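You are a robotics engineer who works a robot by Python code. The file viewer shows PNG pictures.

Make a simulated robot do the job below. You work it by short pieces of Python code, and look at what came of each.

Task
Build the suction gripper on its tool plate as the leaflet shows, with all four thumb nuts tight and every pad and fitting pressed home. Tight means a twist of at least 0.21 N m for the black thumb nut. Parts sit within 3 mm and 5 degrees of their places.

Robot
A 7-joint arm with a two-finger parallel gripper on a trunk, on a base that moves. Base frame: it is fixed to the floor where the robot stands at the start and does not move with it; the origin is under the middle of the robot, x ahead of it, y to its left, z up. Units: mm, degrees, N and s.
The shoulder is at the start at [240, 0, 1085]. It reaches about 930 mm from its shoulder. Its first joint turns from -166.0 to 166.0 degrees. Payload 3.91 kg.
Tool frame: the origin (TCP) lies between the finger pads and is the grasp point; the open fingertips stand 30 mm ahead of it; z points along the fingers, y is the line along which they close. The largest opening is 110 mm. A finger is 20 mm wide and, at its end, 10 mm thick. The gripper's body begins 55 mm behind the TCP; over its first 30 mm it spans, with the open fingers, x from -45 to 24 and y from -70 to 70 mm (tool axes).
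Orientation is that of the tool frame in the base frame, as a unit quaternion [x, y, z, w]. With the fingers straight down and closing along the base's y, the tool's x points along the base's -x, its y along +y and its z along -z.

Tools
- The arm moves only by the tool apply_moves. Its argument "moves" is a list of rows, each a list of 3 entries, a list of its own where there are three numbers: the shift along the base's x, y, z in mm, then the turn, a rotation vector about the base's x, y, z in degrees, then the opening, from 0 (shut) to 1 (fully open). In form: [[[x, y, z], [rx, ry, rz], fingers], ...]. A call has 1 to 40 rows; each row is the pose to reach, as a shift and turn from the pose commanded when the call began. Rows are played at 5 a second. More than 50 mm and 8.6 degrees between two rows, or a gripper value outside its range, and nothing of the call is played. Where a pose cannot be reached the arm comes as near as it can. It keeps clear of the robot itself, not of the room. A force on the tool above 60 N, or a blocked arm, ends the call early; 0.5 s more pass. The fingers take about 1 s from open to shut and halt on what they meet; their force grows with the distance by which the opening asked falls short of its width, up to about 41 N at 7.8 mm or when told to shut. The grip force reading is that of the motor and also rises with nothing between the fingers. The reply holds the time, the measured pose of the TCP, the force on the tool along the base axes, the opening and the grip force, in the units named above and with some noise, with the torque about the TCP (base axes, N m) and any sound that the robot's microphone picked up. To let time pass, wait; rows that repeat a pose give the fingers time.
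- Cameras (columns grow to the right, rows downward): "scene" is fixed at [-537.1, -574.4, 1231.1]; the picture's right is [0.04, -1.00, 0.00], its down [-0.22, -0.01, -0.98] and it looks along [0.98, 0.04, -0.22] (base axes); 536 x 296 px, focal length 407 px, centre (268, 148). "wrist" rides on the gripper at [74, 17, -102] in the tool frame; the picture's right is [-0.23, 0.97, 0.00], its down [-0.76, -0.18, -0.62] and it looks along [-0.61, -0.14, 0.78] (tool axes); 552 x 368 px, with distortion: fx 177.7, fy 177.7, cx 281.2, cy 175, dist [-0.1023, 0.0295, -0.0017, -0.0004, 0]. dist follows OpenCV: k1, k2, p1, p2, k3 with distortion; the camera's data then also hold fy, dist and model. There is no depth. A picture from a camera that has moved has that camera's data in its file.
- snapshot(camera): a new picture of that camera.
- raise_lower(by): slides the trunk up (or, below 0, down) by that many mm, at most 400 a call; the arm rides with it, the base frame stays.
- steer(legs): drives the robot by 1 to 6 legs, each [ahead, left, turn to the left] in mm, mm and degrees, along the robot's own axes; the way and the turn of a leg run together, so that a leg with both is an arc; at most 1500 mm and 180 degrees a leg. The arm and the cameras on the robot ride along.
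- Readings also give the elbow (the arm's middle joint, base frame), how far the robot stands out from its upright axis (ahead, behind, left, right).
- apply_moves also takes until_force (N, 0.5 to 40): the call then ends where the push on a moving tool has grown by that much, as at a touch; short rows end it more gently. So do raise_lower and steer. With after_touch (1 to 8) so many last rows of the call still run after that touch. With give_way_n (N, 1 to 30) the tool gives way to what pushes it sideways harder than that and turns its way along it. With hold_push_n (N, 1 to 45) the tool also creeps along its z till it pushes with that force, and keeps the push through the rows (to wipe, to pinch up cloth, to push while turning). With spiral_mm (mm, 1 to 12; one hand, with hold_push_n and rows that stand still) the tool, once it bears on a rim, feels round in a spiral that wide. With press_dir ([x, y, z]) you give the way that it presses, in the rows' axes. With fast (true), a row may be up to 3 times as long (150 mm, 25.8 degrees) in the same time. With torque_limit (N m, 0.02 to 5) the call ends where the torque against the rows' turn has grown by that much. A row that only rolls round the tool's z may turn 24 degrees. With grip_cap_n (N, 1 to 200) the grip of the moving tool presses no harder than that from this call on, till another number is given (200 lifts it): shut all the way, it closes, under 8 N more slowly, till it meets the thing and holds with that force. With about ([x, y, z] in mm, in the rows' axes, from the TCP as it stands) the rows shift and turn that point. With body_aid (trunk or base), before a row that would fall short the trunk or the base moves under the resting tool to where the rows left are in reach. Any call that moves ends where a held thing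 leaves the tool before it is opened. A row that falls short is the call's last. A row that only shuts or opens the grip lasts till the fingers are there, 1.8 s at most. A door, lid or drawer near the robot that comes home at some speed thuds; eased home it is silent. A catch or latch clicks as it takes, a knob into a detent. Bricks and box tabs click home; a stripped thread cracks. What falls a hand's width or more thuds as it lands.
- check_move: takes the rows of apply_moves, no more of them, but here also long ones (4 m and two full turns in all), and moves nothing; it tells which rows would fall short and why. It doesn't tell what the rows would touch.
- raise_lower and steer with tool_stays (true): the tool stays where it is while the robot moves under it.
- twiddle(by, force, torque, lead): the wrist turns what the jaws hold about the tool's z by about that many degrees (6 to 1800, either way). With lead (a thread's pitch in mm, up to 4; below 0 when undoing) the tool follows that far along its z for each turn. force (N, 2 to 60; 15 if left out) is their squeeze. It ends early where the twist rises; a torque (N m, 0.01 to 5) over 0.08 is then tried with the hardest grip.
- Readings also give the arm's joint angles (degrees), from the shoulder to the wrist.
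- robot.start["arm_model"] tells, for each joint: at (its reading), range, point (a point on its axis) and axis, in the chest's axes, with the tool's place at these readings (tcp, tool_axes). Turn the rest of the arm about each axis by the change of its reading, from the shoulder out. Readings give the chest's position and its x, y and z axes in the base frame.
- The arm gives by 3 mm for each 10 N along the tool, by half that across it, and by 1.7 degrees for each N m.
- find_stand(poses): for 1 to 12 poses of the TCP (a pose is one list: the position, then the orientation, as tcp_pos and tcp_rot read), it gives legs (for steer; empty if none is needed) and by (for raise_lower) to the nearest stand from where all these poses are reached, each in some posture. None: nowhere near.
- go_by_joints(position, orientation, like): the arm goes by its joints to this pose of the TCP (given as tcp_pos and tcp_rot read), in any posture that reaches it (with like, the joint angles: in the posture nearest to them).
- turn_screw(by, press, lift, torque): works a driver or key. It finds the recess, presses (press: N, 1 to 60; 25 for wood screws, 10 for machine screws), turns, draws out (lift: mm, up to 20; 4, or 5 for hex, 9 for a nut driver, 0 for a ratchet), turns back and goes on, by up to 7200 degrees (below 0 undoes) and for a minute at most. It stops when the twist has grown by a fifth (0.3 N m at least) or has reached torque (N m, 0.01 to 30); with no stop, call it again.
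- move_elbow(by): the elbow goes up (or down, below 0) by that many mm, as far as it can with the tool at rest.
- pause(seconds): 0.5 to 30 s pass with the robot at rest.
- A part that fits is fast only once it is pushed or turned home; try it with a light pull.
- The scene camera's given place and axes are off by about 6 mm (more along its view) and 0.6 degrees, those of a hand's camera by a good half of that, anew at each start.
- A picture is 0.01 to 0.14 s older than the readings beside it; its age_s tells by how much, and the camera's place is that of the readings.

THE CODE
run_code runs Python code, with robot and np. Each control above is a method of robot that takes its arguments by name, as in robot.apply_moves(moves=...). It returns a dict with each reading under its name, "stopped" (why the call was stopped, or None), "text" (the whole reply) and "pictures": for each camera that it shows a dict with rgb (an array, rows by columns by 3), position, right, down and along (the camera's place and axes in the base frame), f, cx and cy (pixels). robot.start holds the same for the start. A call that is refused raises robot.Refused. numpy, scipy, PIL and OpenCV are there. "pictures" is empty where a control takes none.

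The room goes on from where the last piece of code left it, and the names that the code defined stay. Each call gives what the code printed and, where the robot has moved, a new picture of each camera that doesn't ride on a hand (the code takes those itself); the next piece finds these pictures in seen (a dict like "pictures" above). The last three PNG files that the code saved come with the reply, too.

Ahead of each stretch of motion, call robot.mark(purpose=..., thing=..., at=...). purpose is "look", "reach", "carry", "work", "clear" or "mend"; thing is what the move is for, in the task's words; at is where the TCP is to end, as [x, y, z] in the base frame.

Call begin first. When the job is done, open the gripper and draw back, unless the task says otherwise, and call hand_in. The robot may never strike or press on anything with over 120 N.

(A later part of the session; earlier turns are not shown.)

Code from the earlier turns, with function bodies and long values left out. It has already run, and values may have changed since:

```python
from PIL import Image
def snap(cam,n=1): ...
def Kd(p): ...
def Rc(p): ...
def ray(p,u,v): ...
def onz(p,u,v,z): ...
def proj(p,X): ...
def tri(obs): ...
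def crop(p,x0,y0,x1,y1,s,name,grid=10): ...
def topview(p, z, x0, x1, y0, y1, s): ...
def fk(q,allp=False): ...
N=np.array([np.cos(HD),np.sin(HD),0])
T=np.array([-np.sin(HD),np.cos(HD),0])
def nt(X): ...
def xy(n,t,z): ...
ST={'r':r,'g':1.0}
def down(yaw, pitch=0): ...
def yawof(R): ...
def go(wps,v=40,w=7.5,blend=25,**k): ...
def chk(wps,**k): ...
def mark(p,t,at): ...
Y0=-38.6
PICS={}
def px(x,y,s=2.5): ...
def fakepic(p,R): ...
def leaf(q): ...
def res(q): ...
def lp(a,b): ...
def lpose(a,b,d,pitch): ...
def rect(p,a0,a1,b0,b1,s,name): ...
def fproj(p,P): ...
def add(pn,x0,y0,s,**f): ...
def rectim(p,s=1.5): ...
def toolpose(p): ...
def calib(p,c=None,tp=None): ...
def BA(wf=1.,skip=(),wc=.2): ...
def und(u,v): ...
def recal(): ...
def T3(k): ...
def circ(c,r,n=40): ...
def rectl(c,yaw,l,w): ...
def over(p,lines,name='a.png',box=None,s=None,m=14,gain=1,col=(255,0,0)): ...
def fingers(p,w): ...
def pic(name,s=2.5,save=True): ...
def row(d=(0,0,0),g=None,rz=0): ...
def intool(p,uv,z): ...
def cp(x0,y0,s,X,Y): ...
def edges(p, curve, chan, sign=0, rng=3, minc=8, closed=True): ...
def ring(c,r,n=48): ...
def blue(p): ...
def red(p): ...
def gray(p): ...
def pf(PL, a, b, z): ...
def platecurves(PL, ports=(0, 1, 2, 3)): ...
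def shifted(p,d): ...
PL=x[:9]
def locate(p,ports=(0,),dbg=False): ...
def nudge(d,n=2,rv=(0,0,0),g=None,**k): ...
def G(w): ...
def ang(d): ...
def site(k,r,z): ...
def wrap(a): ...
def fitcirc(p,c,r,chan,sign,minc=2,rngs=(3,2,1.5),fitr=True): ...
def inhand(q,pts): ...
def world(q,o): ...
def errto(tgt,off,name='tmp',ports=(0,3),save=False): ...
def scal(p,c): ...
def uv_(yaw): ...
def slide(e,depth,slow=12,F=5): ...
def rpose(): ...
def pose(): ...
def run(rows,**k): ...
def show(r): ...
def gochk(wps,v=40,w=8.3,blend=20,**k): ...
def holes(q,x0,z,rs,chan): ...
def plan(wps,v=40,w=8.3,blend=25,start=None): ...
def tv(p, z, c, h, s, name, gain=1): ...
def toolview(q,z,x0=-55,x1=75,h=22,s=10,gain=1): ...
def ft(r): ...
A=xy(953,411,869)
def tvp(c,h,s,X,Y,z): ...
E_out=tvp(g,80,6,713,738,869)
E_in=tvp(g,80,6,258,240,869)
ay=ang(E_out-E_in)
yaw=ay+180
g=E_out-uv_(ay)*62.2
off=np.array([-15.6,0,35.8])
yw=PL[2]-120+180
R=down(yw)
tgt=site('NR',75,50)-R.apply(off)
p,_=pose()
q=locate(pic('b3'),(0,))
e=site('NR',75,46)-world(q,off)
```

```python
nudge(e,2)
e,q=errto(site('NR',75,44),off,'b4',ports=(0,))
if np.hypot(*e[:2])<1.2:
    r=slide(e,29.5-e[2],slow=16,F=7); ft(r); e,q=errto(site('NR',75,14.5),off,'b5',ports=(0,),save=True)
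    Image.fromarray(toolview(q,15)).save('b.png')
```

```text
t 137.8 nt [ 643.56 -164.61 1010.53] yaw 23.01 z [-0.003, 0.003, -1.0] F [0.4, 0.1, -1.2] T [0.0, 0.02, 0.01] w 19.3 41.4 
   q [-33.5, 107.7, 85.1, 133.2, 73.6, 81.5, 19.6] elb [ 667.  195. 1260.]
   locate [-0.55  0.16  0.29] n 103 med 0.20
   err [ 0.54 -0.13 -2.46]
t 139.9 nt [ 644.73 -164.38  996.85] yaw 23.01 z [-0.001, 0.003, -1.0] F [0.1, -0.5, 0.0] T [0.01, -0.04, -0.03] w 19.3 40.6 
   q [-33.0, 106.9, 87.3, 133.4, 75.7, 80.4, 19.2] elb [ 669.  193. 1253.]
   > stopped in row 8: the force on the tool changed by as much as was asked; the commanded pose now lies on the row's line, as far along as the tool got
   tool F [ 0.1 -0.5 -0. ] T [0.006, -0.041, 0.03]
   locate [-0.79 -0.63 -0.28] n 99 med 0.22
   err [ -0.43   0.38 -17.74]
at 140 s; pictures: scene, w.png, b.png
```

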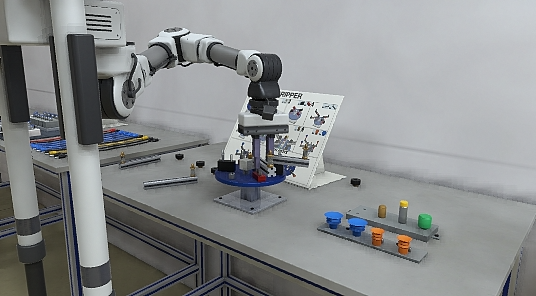

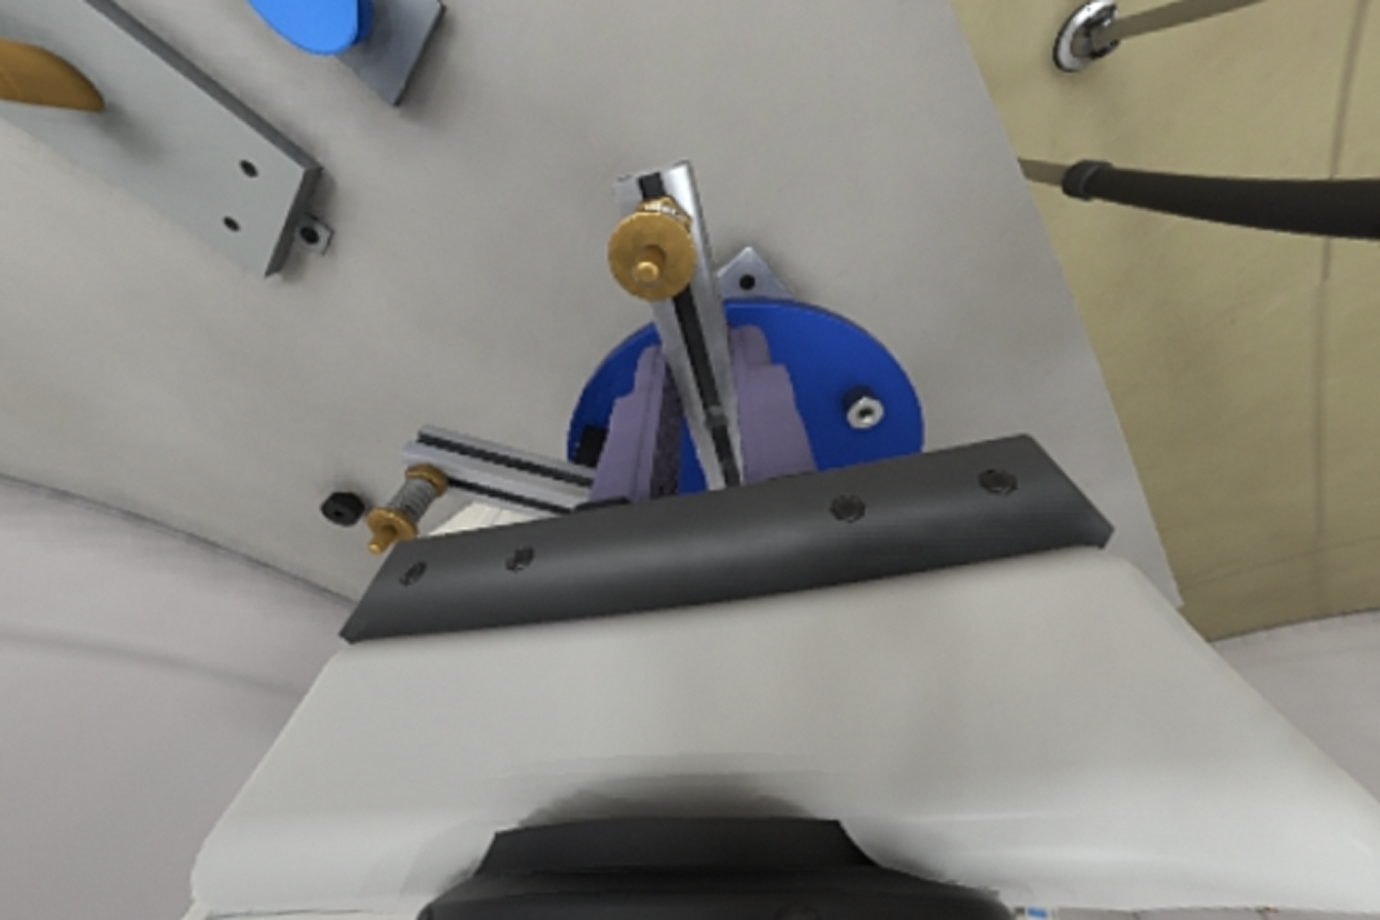

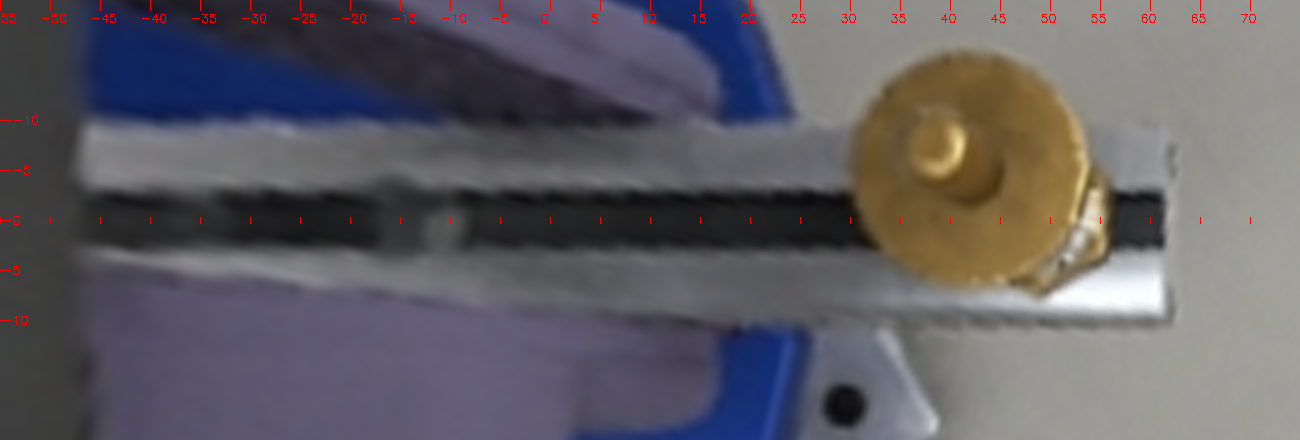

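```python
r=run([row() for i in range(8)],hold_push_n=7,give_way_n=1.5); ft(r)
e,q=errto(site('NR',75,14.5),off,'b6',ports=(0,))
Image.fromarray(toolview(q,15)).save('b.png')
```

```text
t 141.6 nt [ 644.25 -164.24  996.37] yaw 22.98 z [0.002, 0.003, -1.0] F [-0.3, -1.4, 5.0] T [0.12, -0.12, 0.02] w 19.3 41.4 
   q [-32.9, 107.0, 87.4, 133.4, 75.7, 80.5, 19.2] elb [ 667.  193. 1252.]
   > mean force: [-0.45, -0.19, 5.49]
   tool F [ 0.48  0.01 -5.49] T [-0.064, -0.157, -0.02]
   locate [-0.27 -0.43  0.37] n 100 med 0.17
   err [ -0.57  -0.01 -17.94]
at 142 s; pictures: scene, b.png
```

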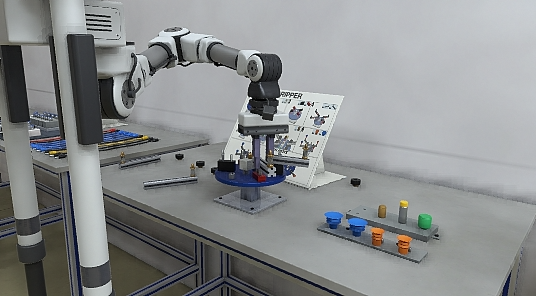

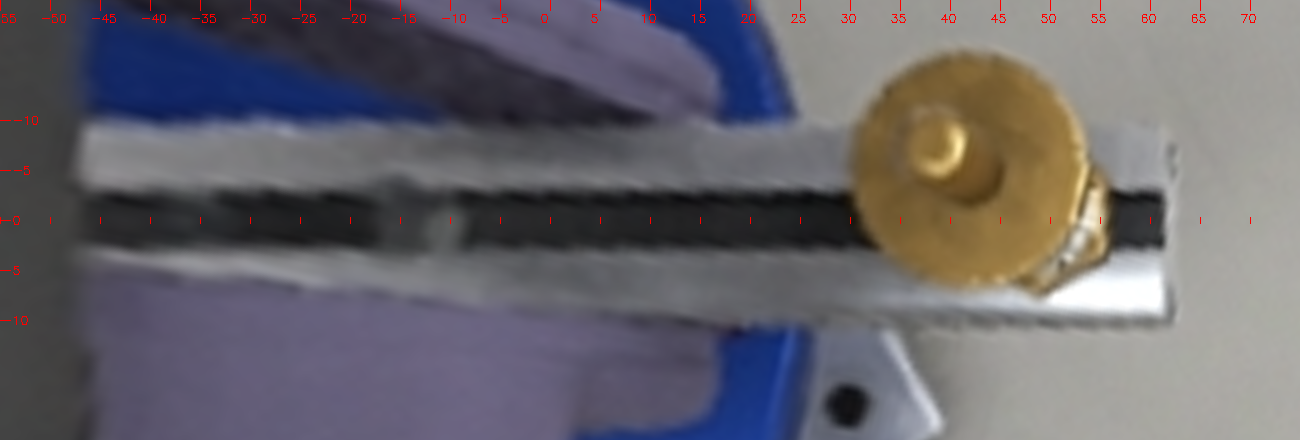

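```python
d=ST['Rc'].apply([.3,.65,0])
run([row([0,0,1.6]),row(d+[0,0,2.2])])
e,q=errto(site('NR',75,14.5),off,'b7',ports=(0,)); print(ST['Rc'].inv().apply(e))
r=slide(e,-e[2],slow=6,F=7); ft(r); e,q=errto(site('NR',75,14.5),off,'b8',ports=(0,))
Image.fromarray(toolview(q,15)).save('b.png')
```

```text
t 142.1 nt [ 644.23 -164.2   996.33] yaw 22.98 z [-0.0, 0.003, -1.0] F [-0.5, 0.1, 0.7] T [0.0, 0.02, 0.02] w 19.3 41.0 
   q [-33.0, 107.0, 87.3, 133.4, 75.6, 80.5, 19.2] elb [ 670.  191. 1255.]
   locate [-0.19 -0.39  0.41] n 100 med 0.15
   err [ -0.57  -0.05 -17.92]
[ 0.34  0.43 17.92]
t 144.4 nt [ 643.65 -163.31  979.41] yaw 23.00 z [0.001, 0.002, -1.0] F [0.2, -1.6, -0.3] T [0.0, -0.1, -0.03] w 19.3 41.2 
   q [-32.4, 105.9, 90.1, 133.9, 78.4, 79.1, 18.5] elb [ 672.  191. 1245.]
   > stopped in row 8: the force on the tool changed by as much as was asked; the commanded pose now lies on the row's line, as far along as the tool got
   tool F [ 0.44 -1.55  0.3 ] T [0.039, -0.092, 0.03]
   locate [ 0.02 -1.58 -0.83] n 90 med 0.20
   err [-0.25  0.23  0.23]
at 144 s; pictures: scene, b.png
```

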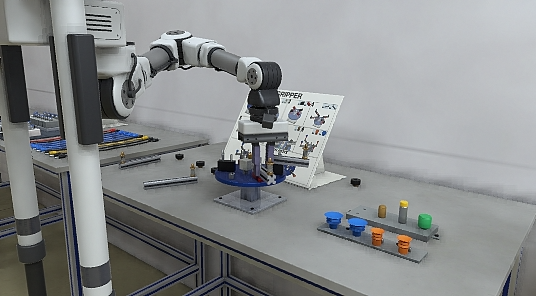

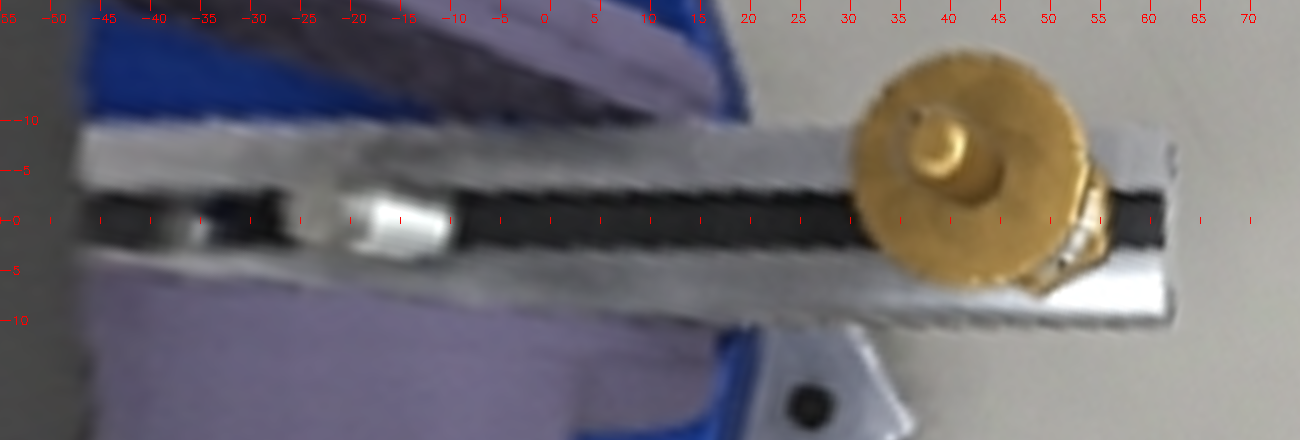

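```python
p,R=pose()
mark('clear','short arm',p+[0,0,90])
run([row(g=G(36))])
gochk([(p+[0,0,90],)],v=35)
A=xy(728.5,442.5,869); ay=Y0+181.3; g=A+uv_(ay)*30; yaw=ay
mark('reach','long arm',[g[0],g[1],884])
r=robot.steer(legs=[[-35,-80,0]],tool_stays=True); ST['r']=r; ST['Rc']=rpose()[1]; show(r); print(r['robot x, y, heading'], nt(np.array(r['chest position'])+100*np.array(r['chest axes'][0])))
gochk([(xy(670,150,1060),down(80)),(np.array([g[0],g[1],985]),down(yaw-5)),(np.array([g[0],g[1],945]),down(yaw))])
q=pic('c1'); tv(q,869,g,100,5,'a.png');
```

```text
t 145.1 nt [ 643.67 -163.3   979.42] yaw 22.99 z [0.001, 0.002, -1.0] F [1.0, -0.8, 0.2] T [0.0, 0.02, 0.03] w 36.2 0.1 
   q [-32.4, 105.9, 90.1, 133.9, 78.4, 79.1, 18.5] elb [ 672.  191. 1245.]
   > mean force: [-0.22, 0.06, 0.23]
t 146.5 nt [ 642.99 -163.87 1069.03] yaw 23.00 z [0.0, 0.0, -1.0] F [0.2, -0.4, -1.2] T [-0.02, 0.0, 0.0] w 36.2 0.0 
   q [-34.2, 107.7, 75.4, 130.4, 67.2, 89.2, 20.5] elb [ 658.  200. 1268.]
t 148.8 nt [ 643.66 -164.92 1068.44] yaw 22.99 z [0.002, -0.0, -1.0] F [-0.6, 0.7, -0.6] T [0.02, -0.02, 0.01] w 36.2 0.0 
   q [-48.4, 103.8, 73.4, 131.5, 68.8, 92.9, 33.2] elb [ 577.  190. 1242.]
[34.9, -92.4, -38.2] [ 326.87  -49.09 1149.21]
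t 153.0 nt [700.51 442.85 945.85] yaw 142.50 z [0.001, -0.005, -1.0] F [0.1, 0.4, -0.1] T [-0.03, -0.01, -0.01] w 36.2 0.0 
   q [-89.5, 91.2, 91.2, 74.1, 88.3, 89.0, 14.7] elb [ 361.  311. 1154.]
at 153 s; pictures: scene, w.png, a.png
```

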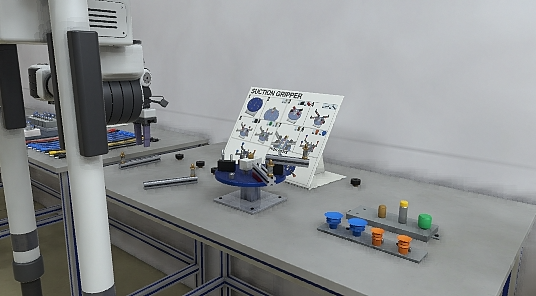

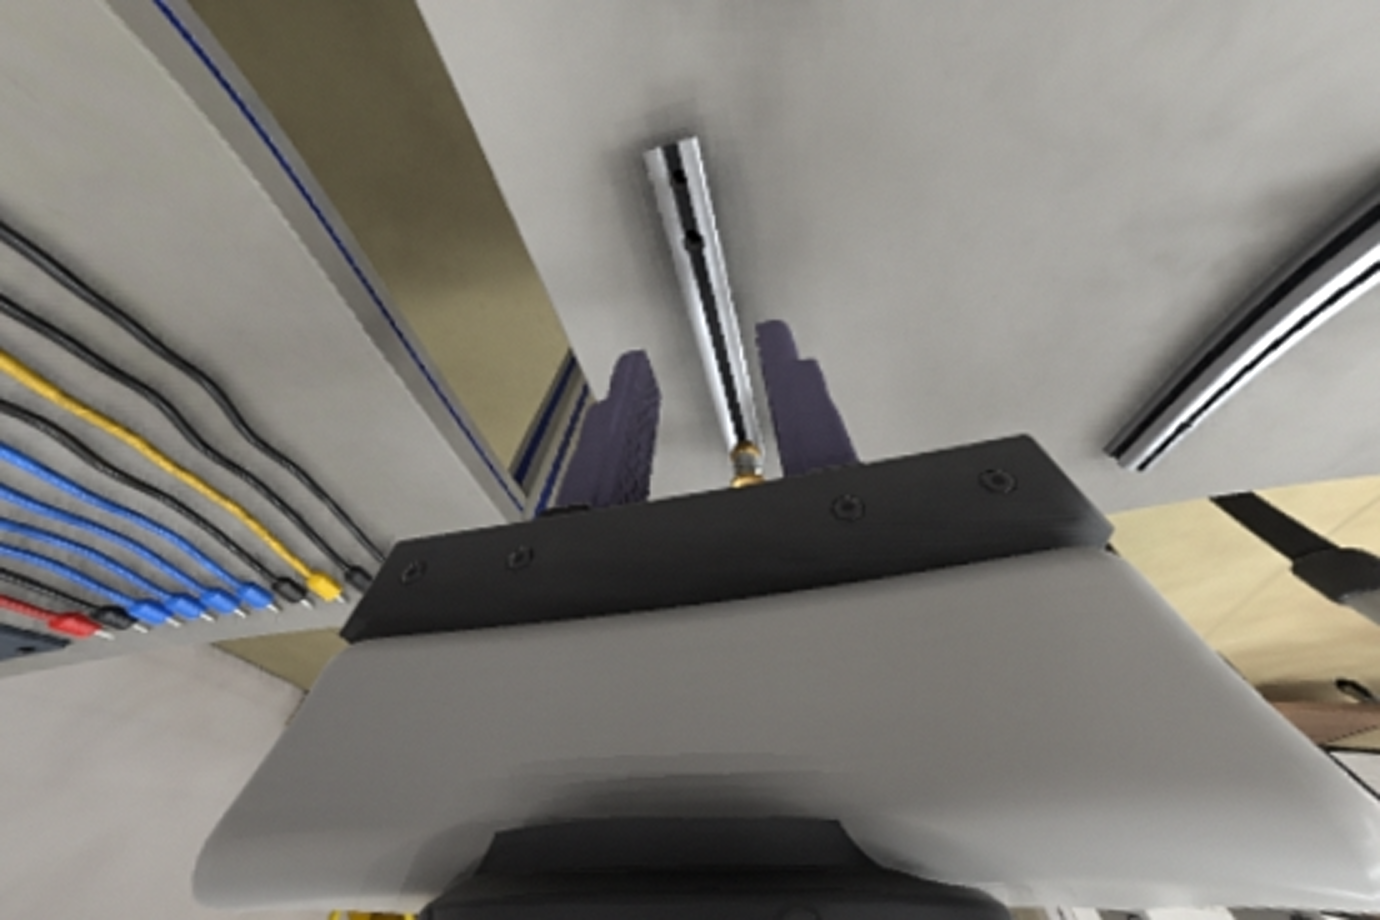

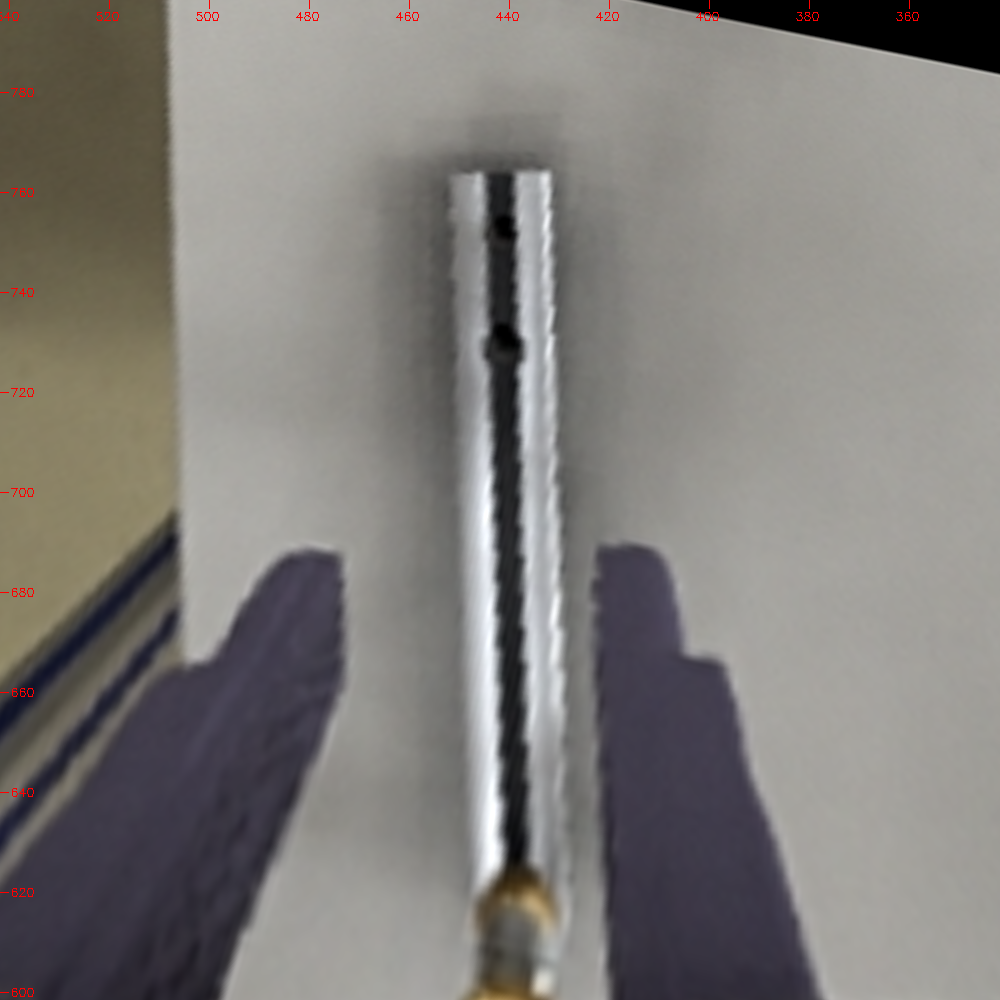

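```python
E_in=tvp(g,100,5,500.5,172,869); E2=tvp(g,100,5,515.5,860,869); ay=ang(E2-E_in); print(nt(E_in),ay-Y0)
yaw=ay; g=E_in+uv_(ay)*63; g[2]=884
gochk([(g+[0,0,30],down(yaw)),(g,)],v=20,blend=12)
run([row(g=0)])
q=pic('c2',save=False)
Image.fromarray(toolview(q,15.8,gain=1.5)).save('a.png')
```

```text
[764.11 441.72 869.  ] 181.24898336662855
t 154.7 nt [698.19 439.17 883.21] yaw 142.46 z [0.002, -0.005, -1.0] F [0.7, 0.4, 0.5] T [0.02, 0.02, 0.01] w 36.2 0.1 
   q [-89.6, 87.8, 94.8, 74.5, 90.7, 84.6, 14.3] elb [ 363.  311. 1121.]
t 155.4 nt [699.28 440.34 883.22] yaw 142.49 z [0.003, 0.007, -1.0] F [0.1, 0.3, -0.6] T [0.01, -0.01, 0.01] w 19.3 40.8 
   q [-89.4, 87.9, 95.0, 74.6, 91.0, 84.7, 14.0] elb [ 362.  310. 1122.]
   > mean force: [0.23, -0.33, 0.17]
at 155 s; pictures: scene, a.png
```

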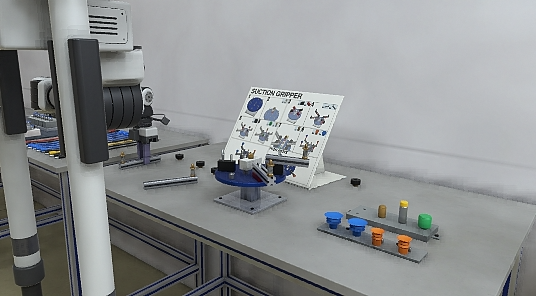

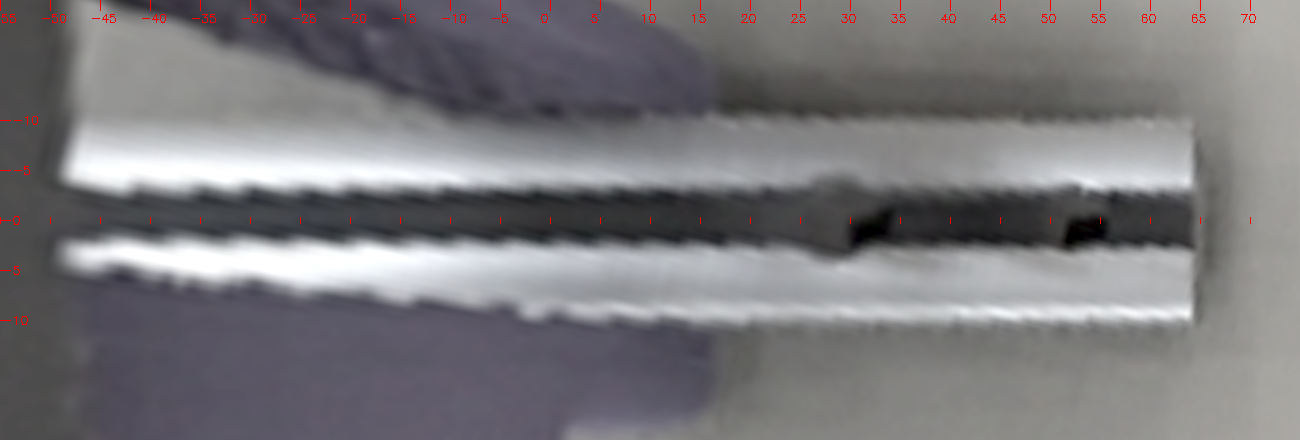

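```python
off=np.array([28.8,-.4,35.8])
yw=PL[2]+60; R=down(yw-.15); tgt=site('FL',75,50)-R.apply(off)
p,_=pose()
mark('carry','long arm',site('FL',104,50))
gochk([(p+[0,0,75],),(xy(700,300,1040),down(100)),(tgt+[0,0,35]+T*25,R),(tgt+[0,0,15],),(tgt,)],v=38,blend=18)
q=locate(pic('c3'),(0,3))
over(q,[c[0] for c in platecurves(PL,(0,3))]+[circ(site(k,75,z),4) for k,z in(('FR',56),('NL',56),('FL',44),('NR',44))]+[circ(site('FL',52,33),2.5)])
Image.fromarray(toolview(q,15.8,gain=1.5)).save('b.png')
e=site('FL',75,46)-world(q,off); print(nt(e),yawof(q['R'])-yw)
```

```text
t 159.9 nt [ 733.15    6.28 1012.84] yaw 23.03 z [-0.001, 0.003, -1.0] F [-0.2, 0.4, -1.2] T [-0.01, 0.01, 0.01] w 19.3 41.6 
   q [-68.0, 96.3, 81.1, 120.4, 80.0, 94.5, 65.5] elb [ 490.  269. 1187.]
   locate [ 0.5  -0.21  1.97] n 100 med 0.08
a.png origin 0 0 scale 3
[ 2.08  0.43 -4.47] 0.07948307971794577
at 160 s; pictures: scene, w.png, a.png, b.png
```

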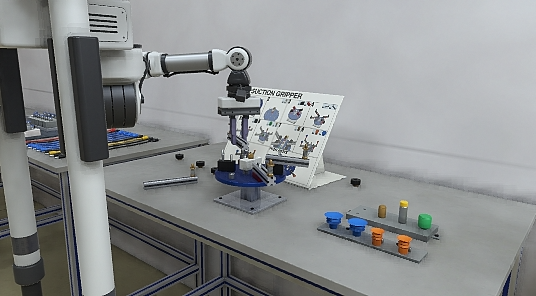

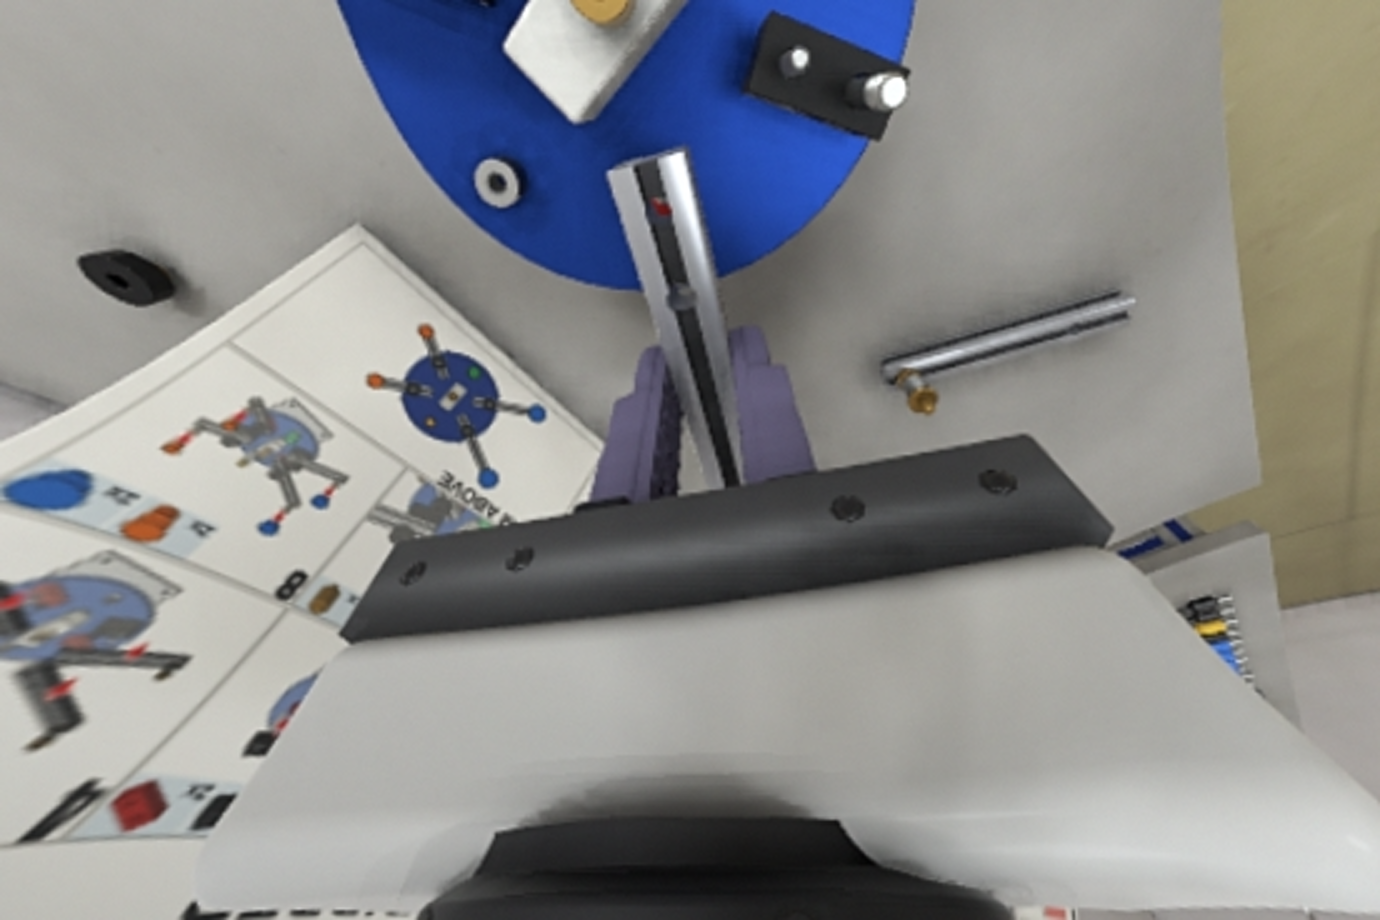

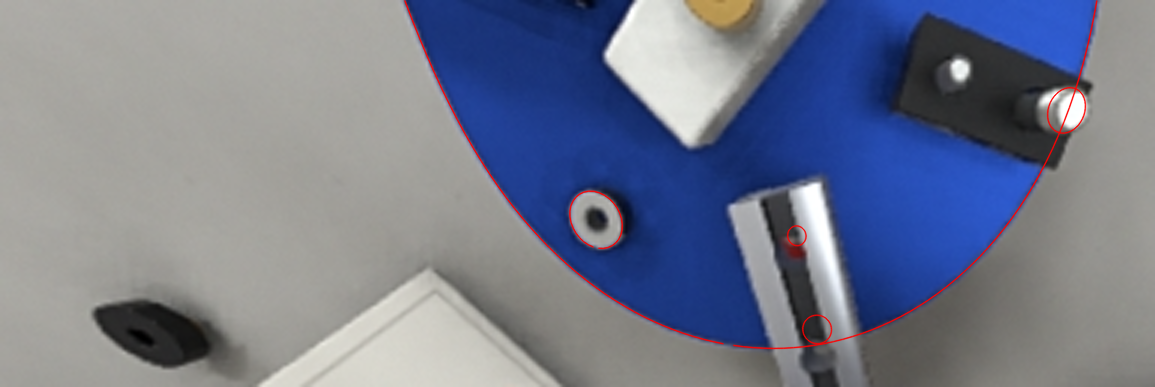

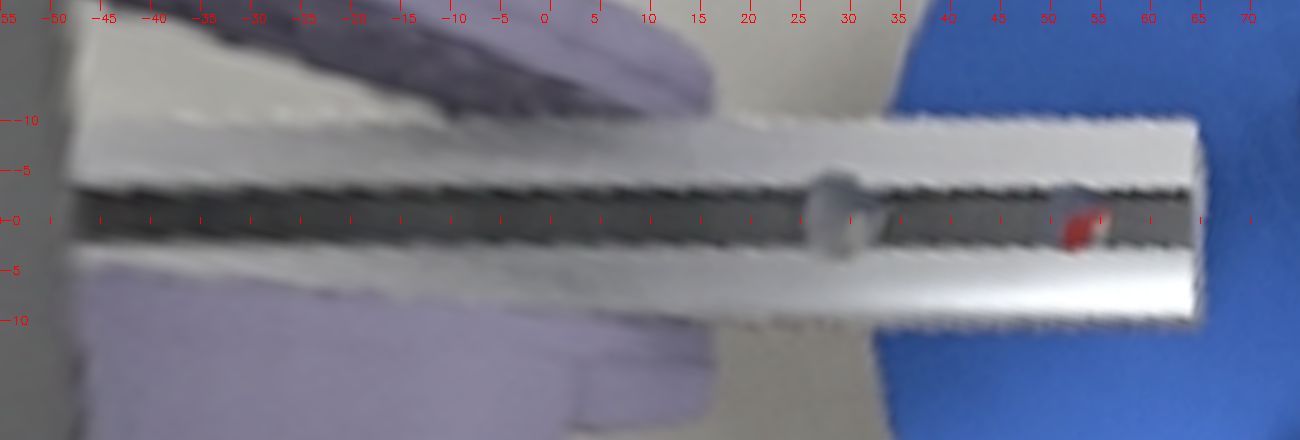

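```python
off=np.array([28.9,-.45,35.8]); offp=np.array([51.9,-.3,35.8])
e=site('FL',75,46)-world(q,off); nudge(e,2)
e,q=errto(site('FL',75,44),off,'c4',ports=(3,)); ep=site('FL',52,44)-world(q,offp); print(nt(ep))
e=(e+ep)/2
if np.hypot(*e[:2])<1.2:
    r=slide(e,29.5-e[2],slow=16,F=7); ft(r); e,q=errto(site('FL',52,14.5),offp,'c5',ports=(3,),save=True); print(ST['Rc'].inv().apply(e))
    Image.fromarray(toolview(q,15.8)).save('b.png')
```

```text
t 160.6 nt [ 736.79    5.98 1010.14] yaw 22.97 z [0.0, 0.003, -1.0] F [0.1, 0.2, -1.9] T [0.0, 0.04, 0.0] w 19.3 40.9 
   q [-67.8, 96.0, 81.7, 120.0, 80.6, 94.2, 65.7] elb [ 492.  271. 1186.]
   locate [-0.51  0.76  0.42] n 99 med 0.07
   err [-0.56 -0.15 -2.19]
[-0.43 -0.22 -2.16]
t 163.3 nt [737.33   7.51 977.2 ] yaw 23.05 z [-0.002, -0.004, -1.0] F [0.4, -0.2, 2.5] T [-0.09, 0.06, 0.07] w 19.3 41.1 
   q [-68.1, 93.8, 85.6, 121.0, 84.5, 91.7, 65.6] elb [ 493.  272. 1170.]
   tool F [-0.29 -0.34 -2.5 ] T [0.06, 0.09, -0.07]
   locate [-1.12  0.11 -0.34] n 96 med 0.09
   err [-0.52 -0.85  1.81]
[ 1.    0.05 -1.81]
at 163 s; pictures: scene, w.png, b.png
```

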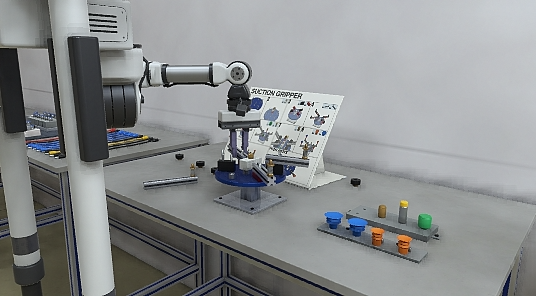

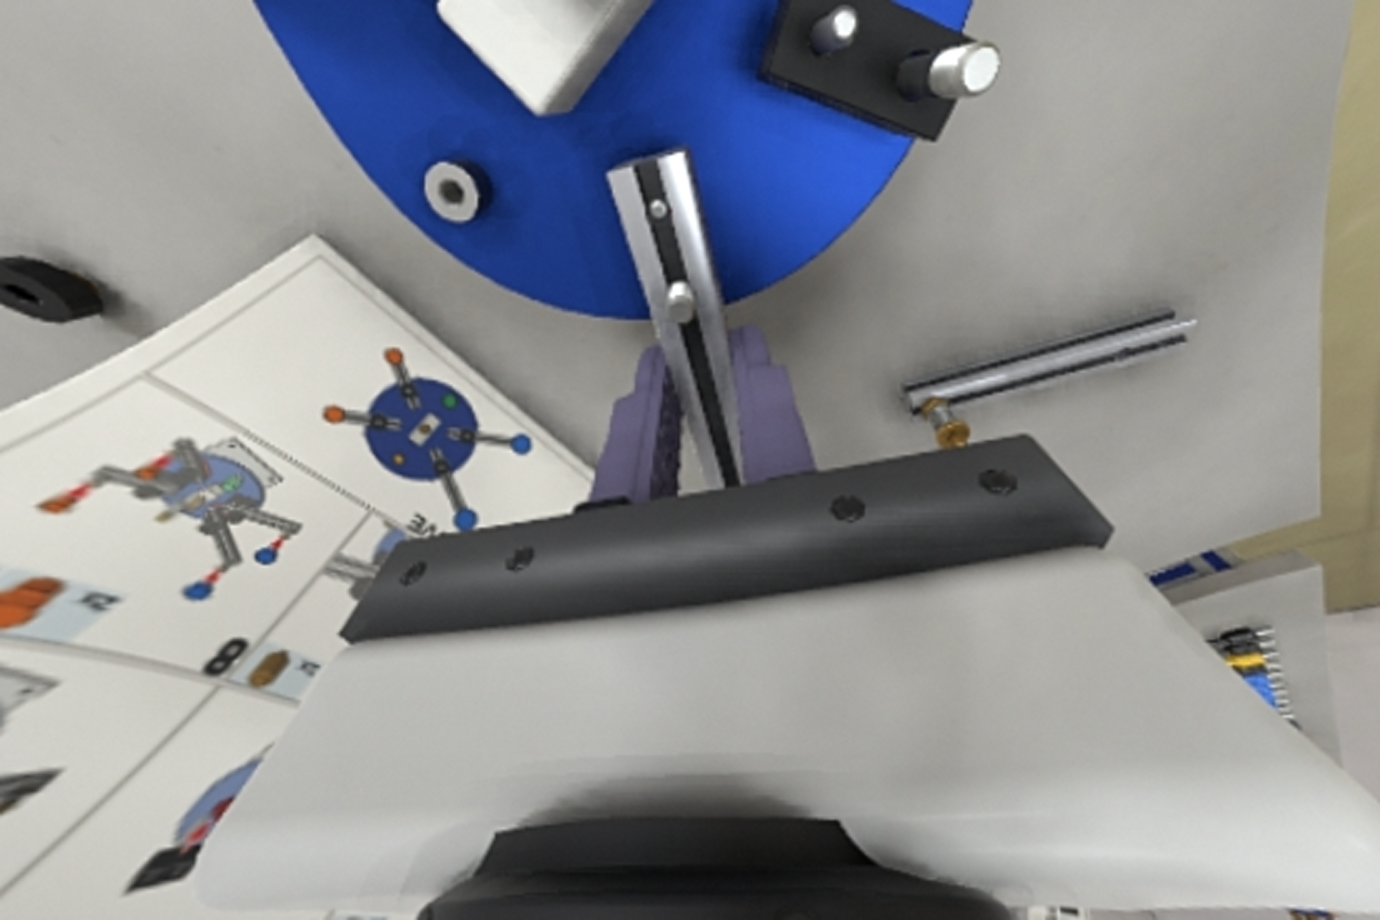

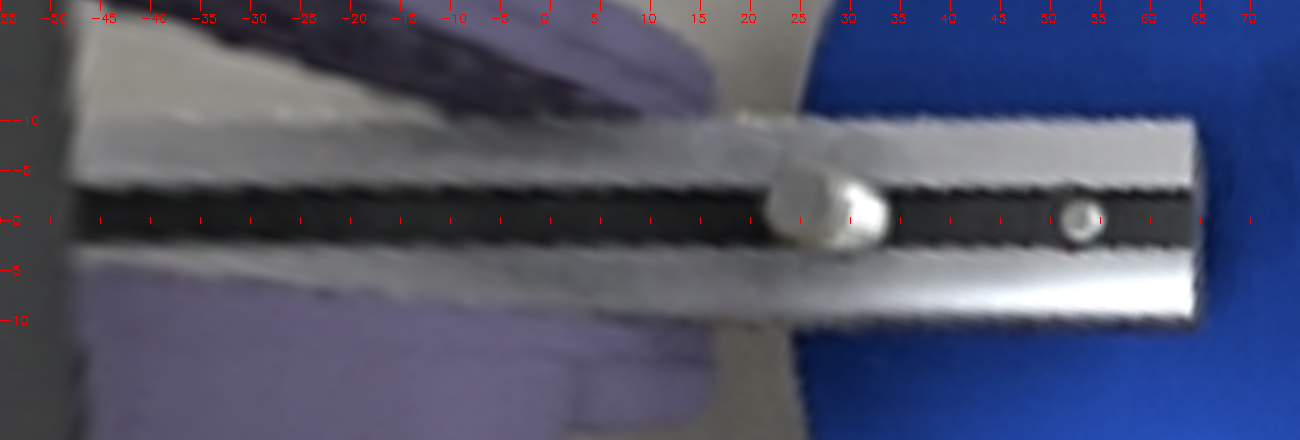

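```python
tv(q,869,xy(625,180,0),100,5,'a.png')
p,R=pose()
mark('clear','long arm',p+[0,0,80])
run([row(g=G(36))])
A=xy(582,192,869); ay=Y0-23.5; g=A+uv_(ay)*29; yaw=ay
wps=[(p+[0,0,85],),(np.array([g[0],g[1],1040]),down(yaw+15)),(np.array([g[0],g[1],945]),down(yaw)),(np.array([g[0],g[1],884]),)]
c_=chk(wps)
```

```text
t 164.2 nt [735.94   7.77 976.81] yaw 23.07 z [-0.002, 0.006, -1.0] F [0.2, -1.1, 0.2] T [0.04, 0.03, 0.02] w 36.5 0.1 
   q [-67.8, 93.9, 85.9, 120.7, 84.5, 91.9, 65.6] elb [ 494.  272. 1169.]
   > mean force: [-0.27, -0.28, 1.47]
17 would fall short: row 14, 15, 16, 17 (row 14: joint 7 at its end (1 is at the shoulder); short by 7.0 mm and 1.0 degrees; another posture of the arm reaches the last pose; with body_aid the robot looks for a place from which the rows are in reach)
at 164 s; pictures: scene, a.png
```

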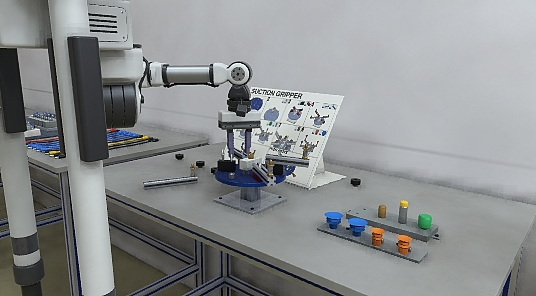

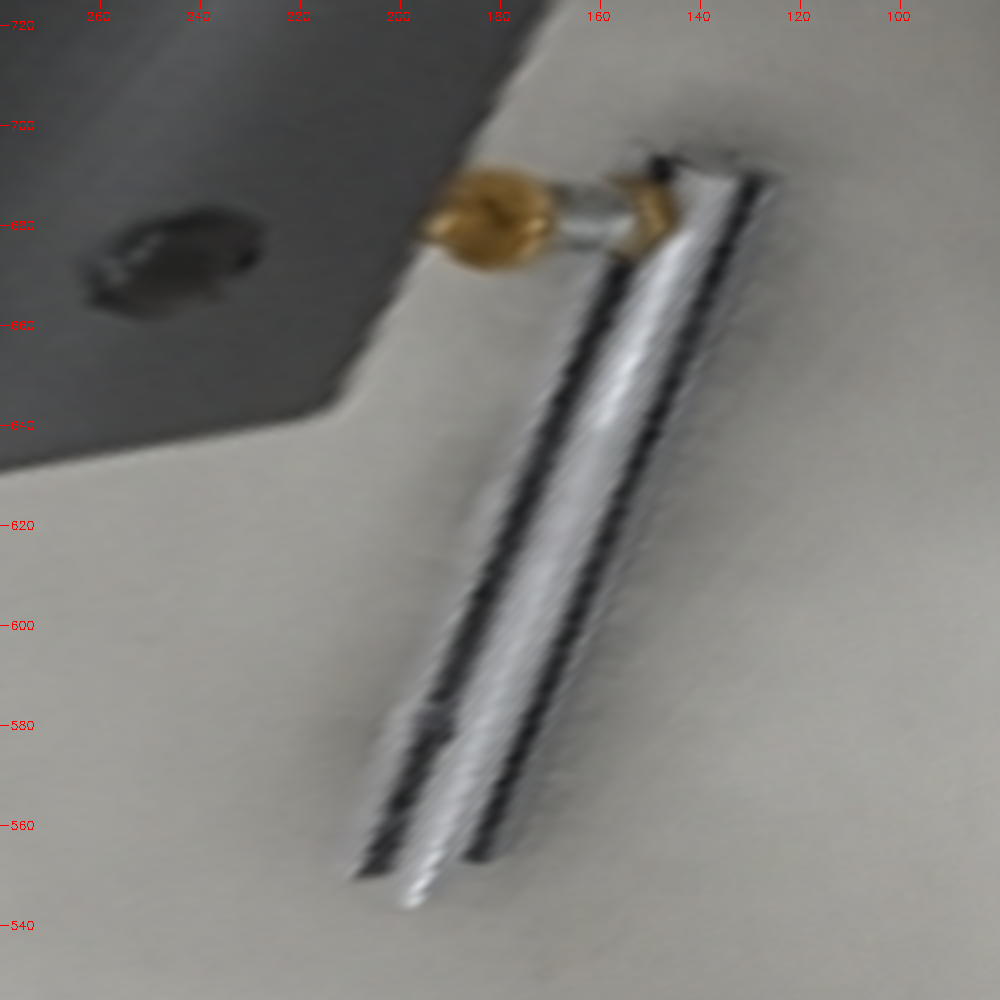

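```python
gochk([(p+[0,0,88],)],v=35)
mark('reach','long arm',[g[0],g[1],884])
r=robot.steer(legs=[[0,0,14]]); ST['r']=r; ST['Rc']=rpose()[1]; show(r); print(r['robot x, y, heading'], nt(np.array(r['chest position'])+100*np.array(r['chest axes'][0])))
wps=[(np.array([g[0],g[1],1010]),down(yaw+20)),(np.array([g[0],g[1],945]),down(yaw))]
c_=chk(wps+[(np.array([g[0],g[1],884]),)])
if 'every' in c_['text']:
    gochk(wps); q=pic('d1'); tv(q,869,g,100,5,'a.png')
```

```text
t 165.5 nt [ 738.41    6.37 1062.83] yaw 22.98 z [-0.002, 0.005, -1.0] F [-1.3, -1.0, 0.9] T [0.0, 0.03, -0.04] w 36.5 0.0 
   q [-67.1, 100.0, 76.2, 117.2, 74.6, 97.8, 66.4] elb [ 491.  262. 1212.]
t 166.8 nt [ 703.9   164.57 1062.95] yaw 37.29 z [-0.004, 0.004, -1.0] F [-0.4, 0.7, -0.3] T [-0.01, -0.01, -0.02] w 36.5 0.0 
   q [-67.1, 100.0, 76.2, 117.3, 74.6, 97.8, 66.4] elb [ 402.  353. 1212.]
[34.8, -92.9, -24.0] [ 318.51   10.34 1141.39]
16 every row is in reach
t 170.0 nt [609.86 181.51 943.44] yaw -62.45 z [0.001, 0.002, -1.0] F [-0.3, 0.0, 0.9] T [0.02, -0.02, 0.0] w 36.5 0.0 
   q [-83.2, 85.4, 86.6, 135.5, 90.8, 95.6, 166.3] elb [ 305.  369. 1115.]
at 170 s; pictures: scene, w.png, a.png
```

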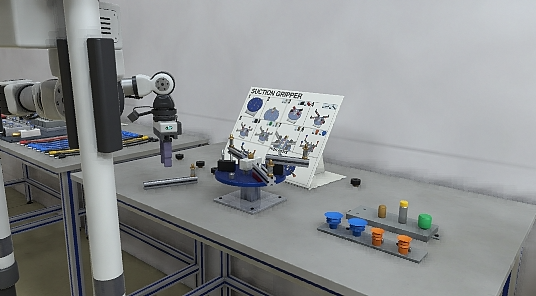

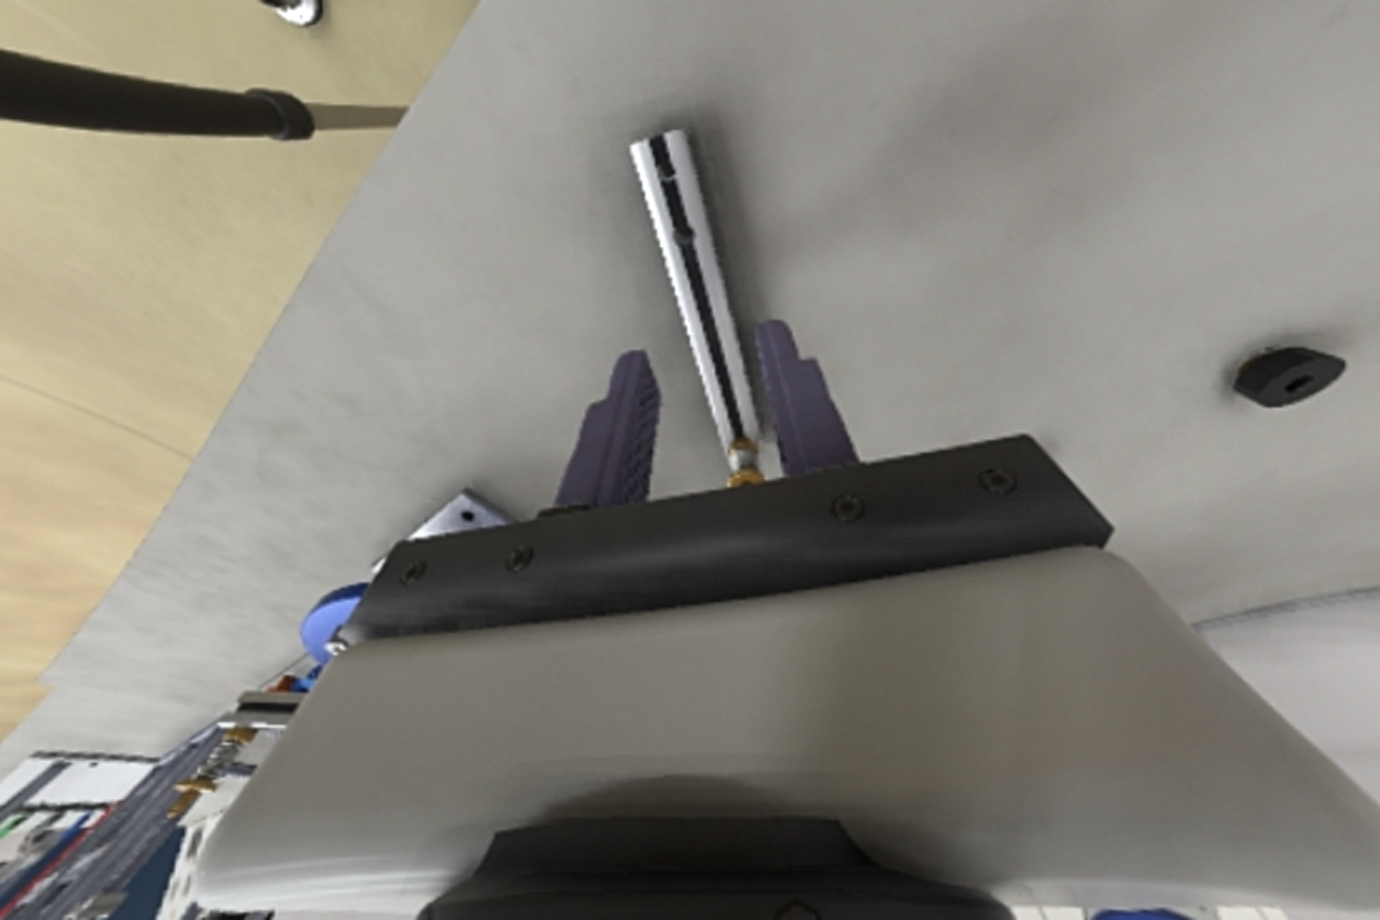

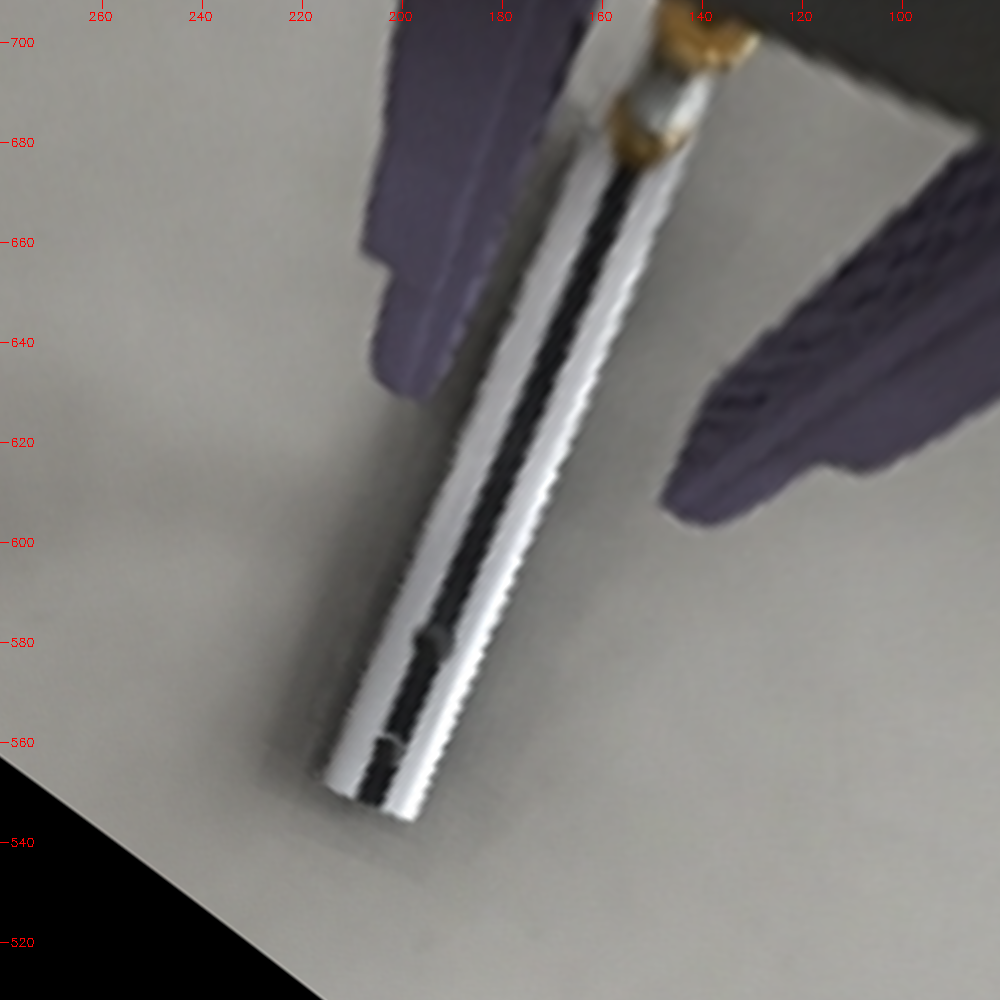

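```python
E_in=tvp(g,100,5,369.5,804,869); E2=tvp(g,100,5,626,175,869); ay=ang(E2-E_in); print(nt(E_in),ay-Y0)
yaw=ay; g=E_in+uv_(ay)*63; g[2]=884
gochk([(g+[0,0,30],down(yaw)),(g,)],v=20,blend=12)
run([row(g=0)])
assert 17<ST['r']['grip_width']<22
q=pic('d2',save=False)
off=np.array([28.5,-.4,35.3])
yw=PL[2]+120; R=down(yw); tgt=site('NL',75,62)-R.apply(off)
p,_=pose()
mark('carry','long arm',site('NL',104,63))
gochk([(p+[0,0,70],),(xy(612,120,1055),down(10)),(tgt+[0,0,25],R),(tgt,)],v=38,blend=18)
q=locate(pic('d3'),(0,))
over(q,[c[0] for c in platecurves(PL,(0,))]+[circ(site('NL',75,56),4),circ(site('NL',52,47),2.5)],box=(100,0,450,200))
Image.fromarray(np.concatenate([toolview(q,15,gain=1.5),toolview(PICS['c5'],15,gain=1.5)])).save('b.png')
e=site('NL',75,58)-world(q,off); print(nt(e),yawof(q['R'])-yw)
```

```text
[547.79 206.54 869.  ] -22.185150768102915
t 171.4 nt [606.17 182.73 885.47] yaw -60.87 z [0.001, -0.001, -1.0] F [1.2, -0.1, 0.2] T [0.03, 0.01, -0.02] w 36.5 0.0 
   q [-84.8, 82.2, 96.2, 135.6, 99.9, 91.3, 165.8] elb [ 295.  365. 1090.]
t 172.2 nt [606.31 182.93 885.5 ] yaw -60.87 z [0.002, -0.001, -1.0] F [0.3, 0.6, 0.5] T [-0.01, 0.0, 0.06] w 19.1 41.0 
   q [-84.8, 82.2, 96.2, 135.6, 99.9, 91.2, 165.8] elb [ 295.  365. 1090.]
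   > mean force: [-0.38, -0.24, 0.07]
t 177.3 nt [ 630.27    1.91 1025.3 ] yaw 83.25 z [-0.0, 0.0, -1.0] F [1.2, -0.7, -1.3] T [-0.04, 0.02, 0.04] w 19.1 40.4 
   q [-56.5, 109.1, 79.6, 137.9, 69.6, 82.7, -9.0] elb [ 456.  319. 1266.]
   locate [-0.87 -0.18  0.18] n 99 med 0.10
a.png origin 100 0 scale 4
[ 2.55  1.28 -3.64] 0.2993087900890572
at 177 s; pictures: scene, w.png, a.png, b.png
```

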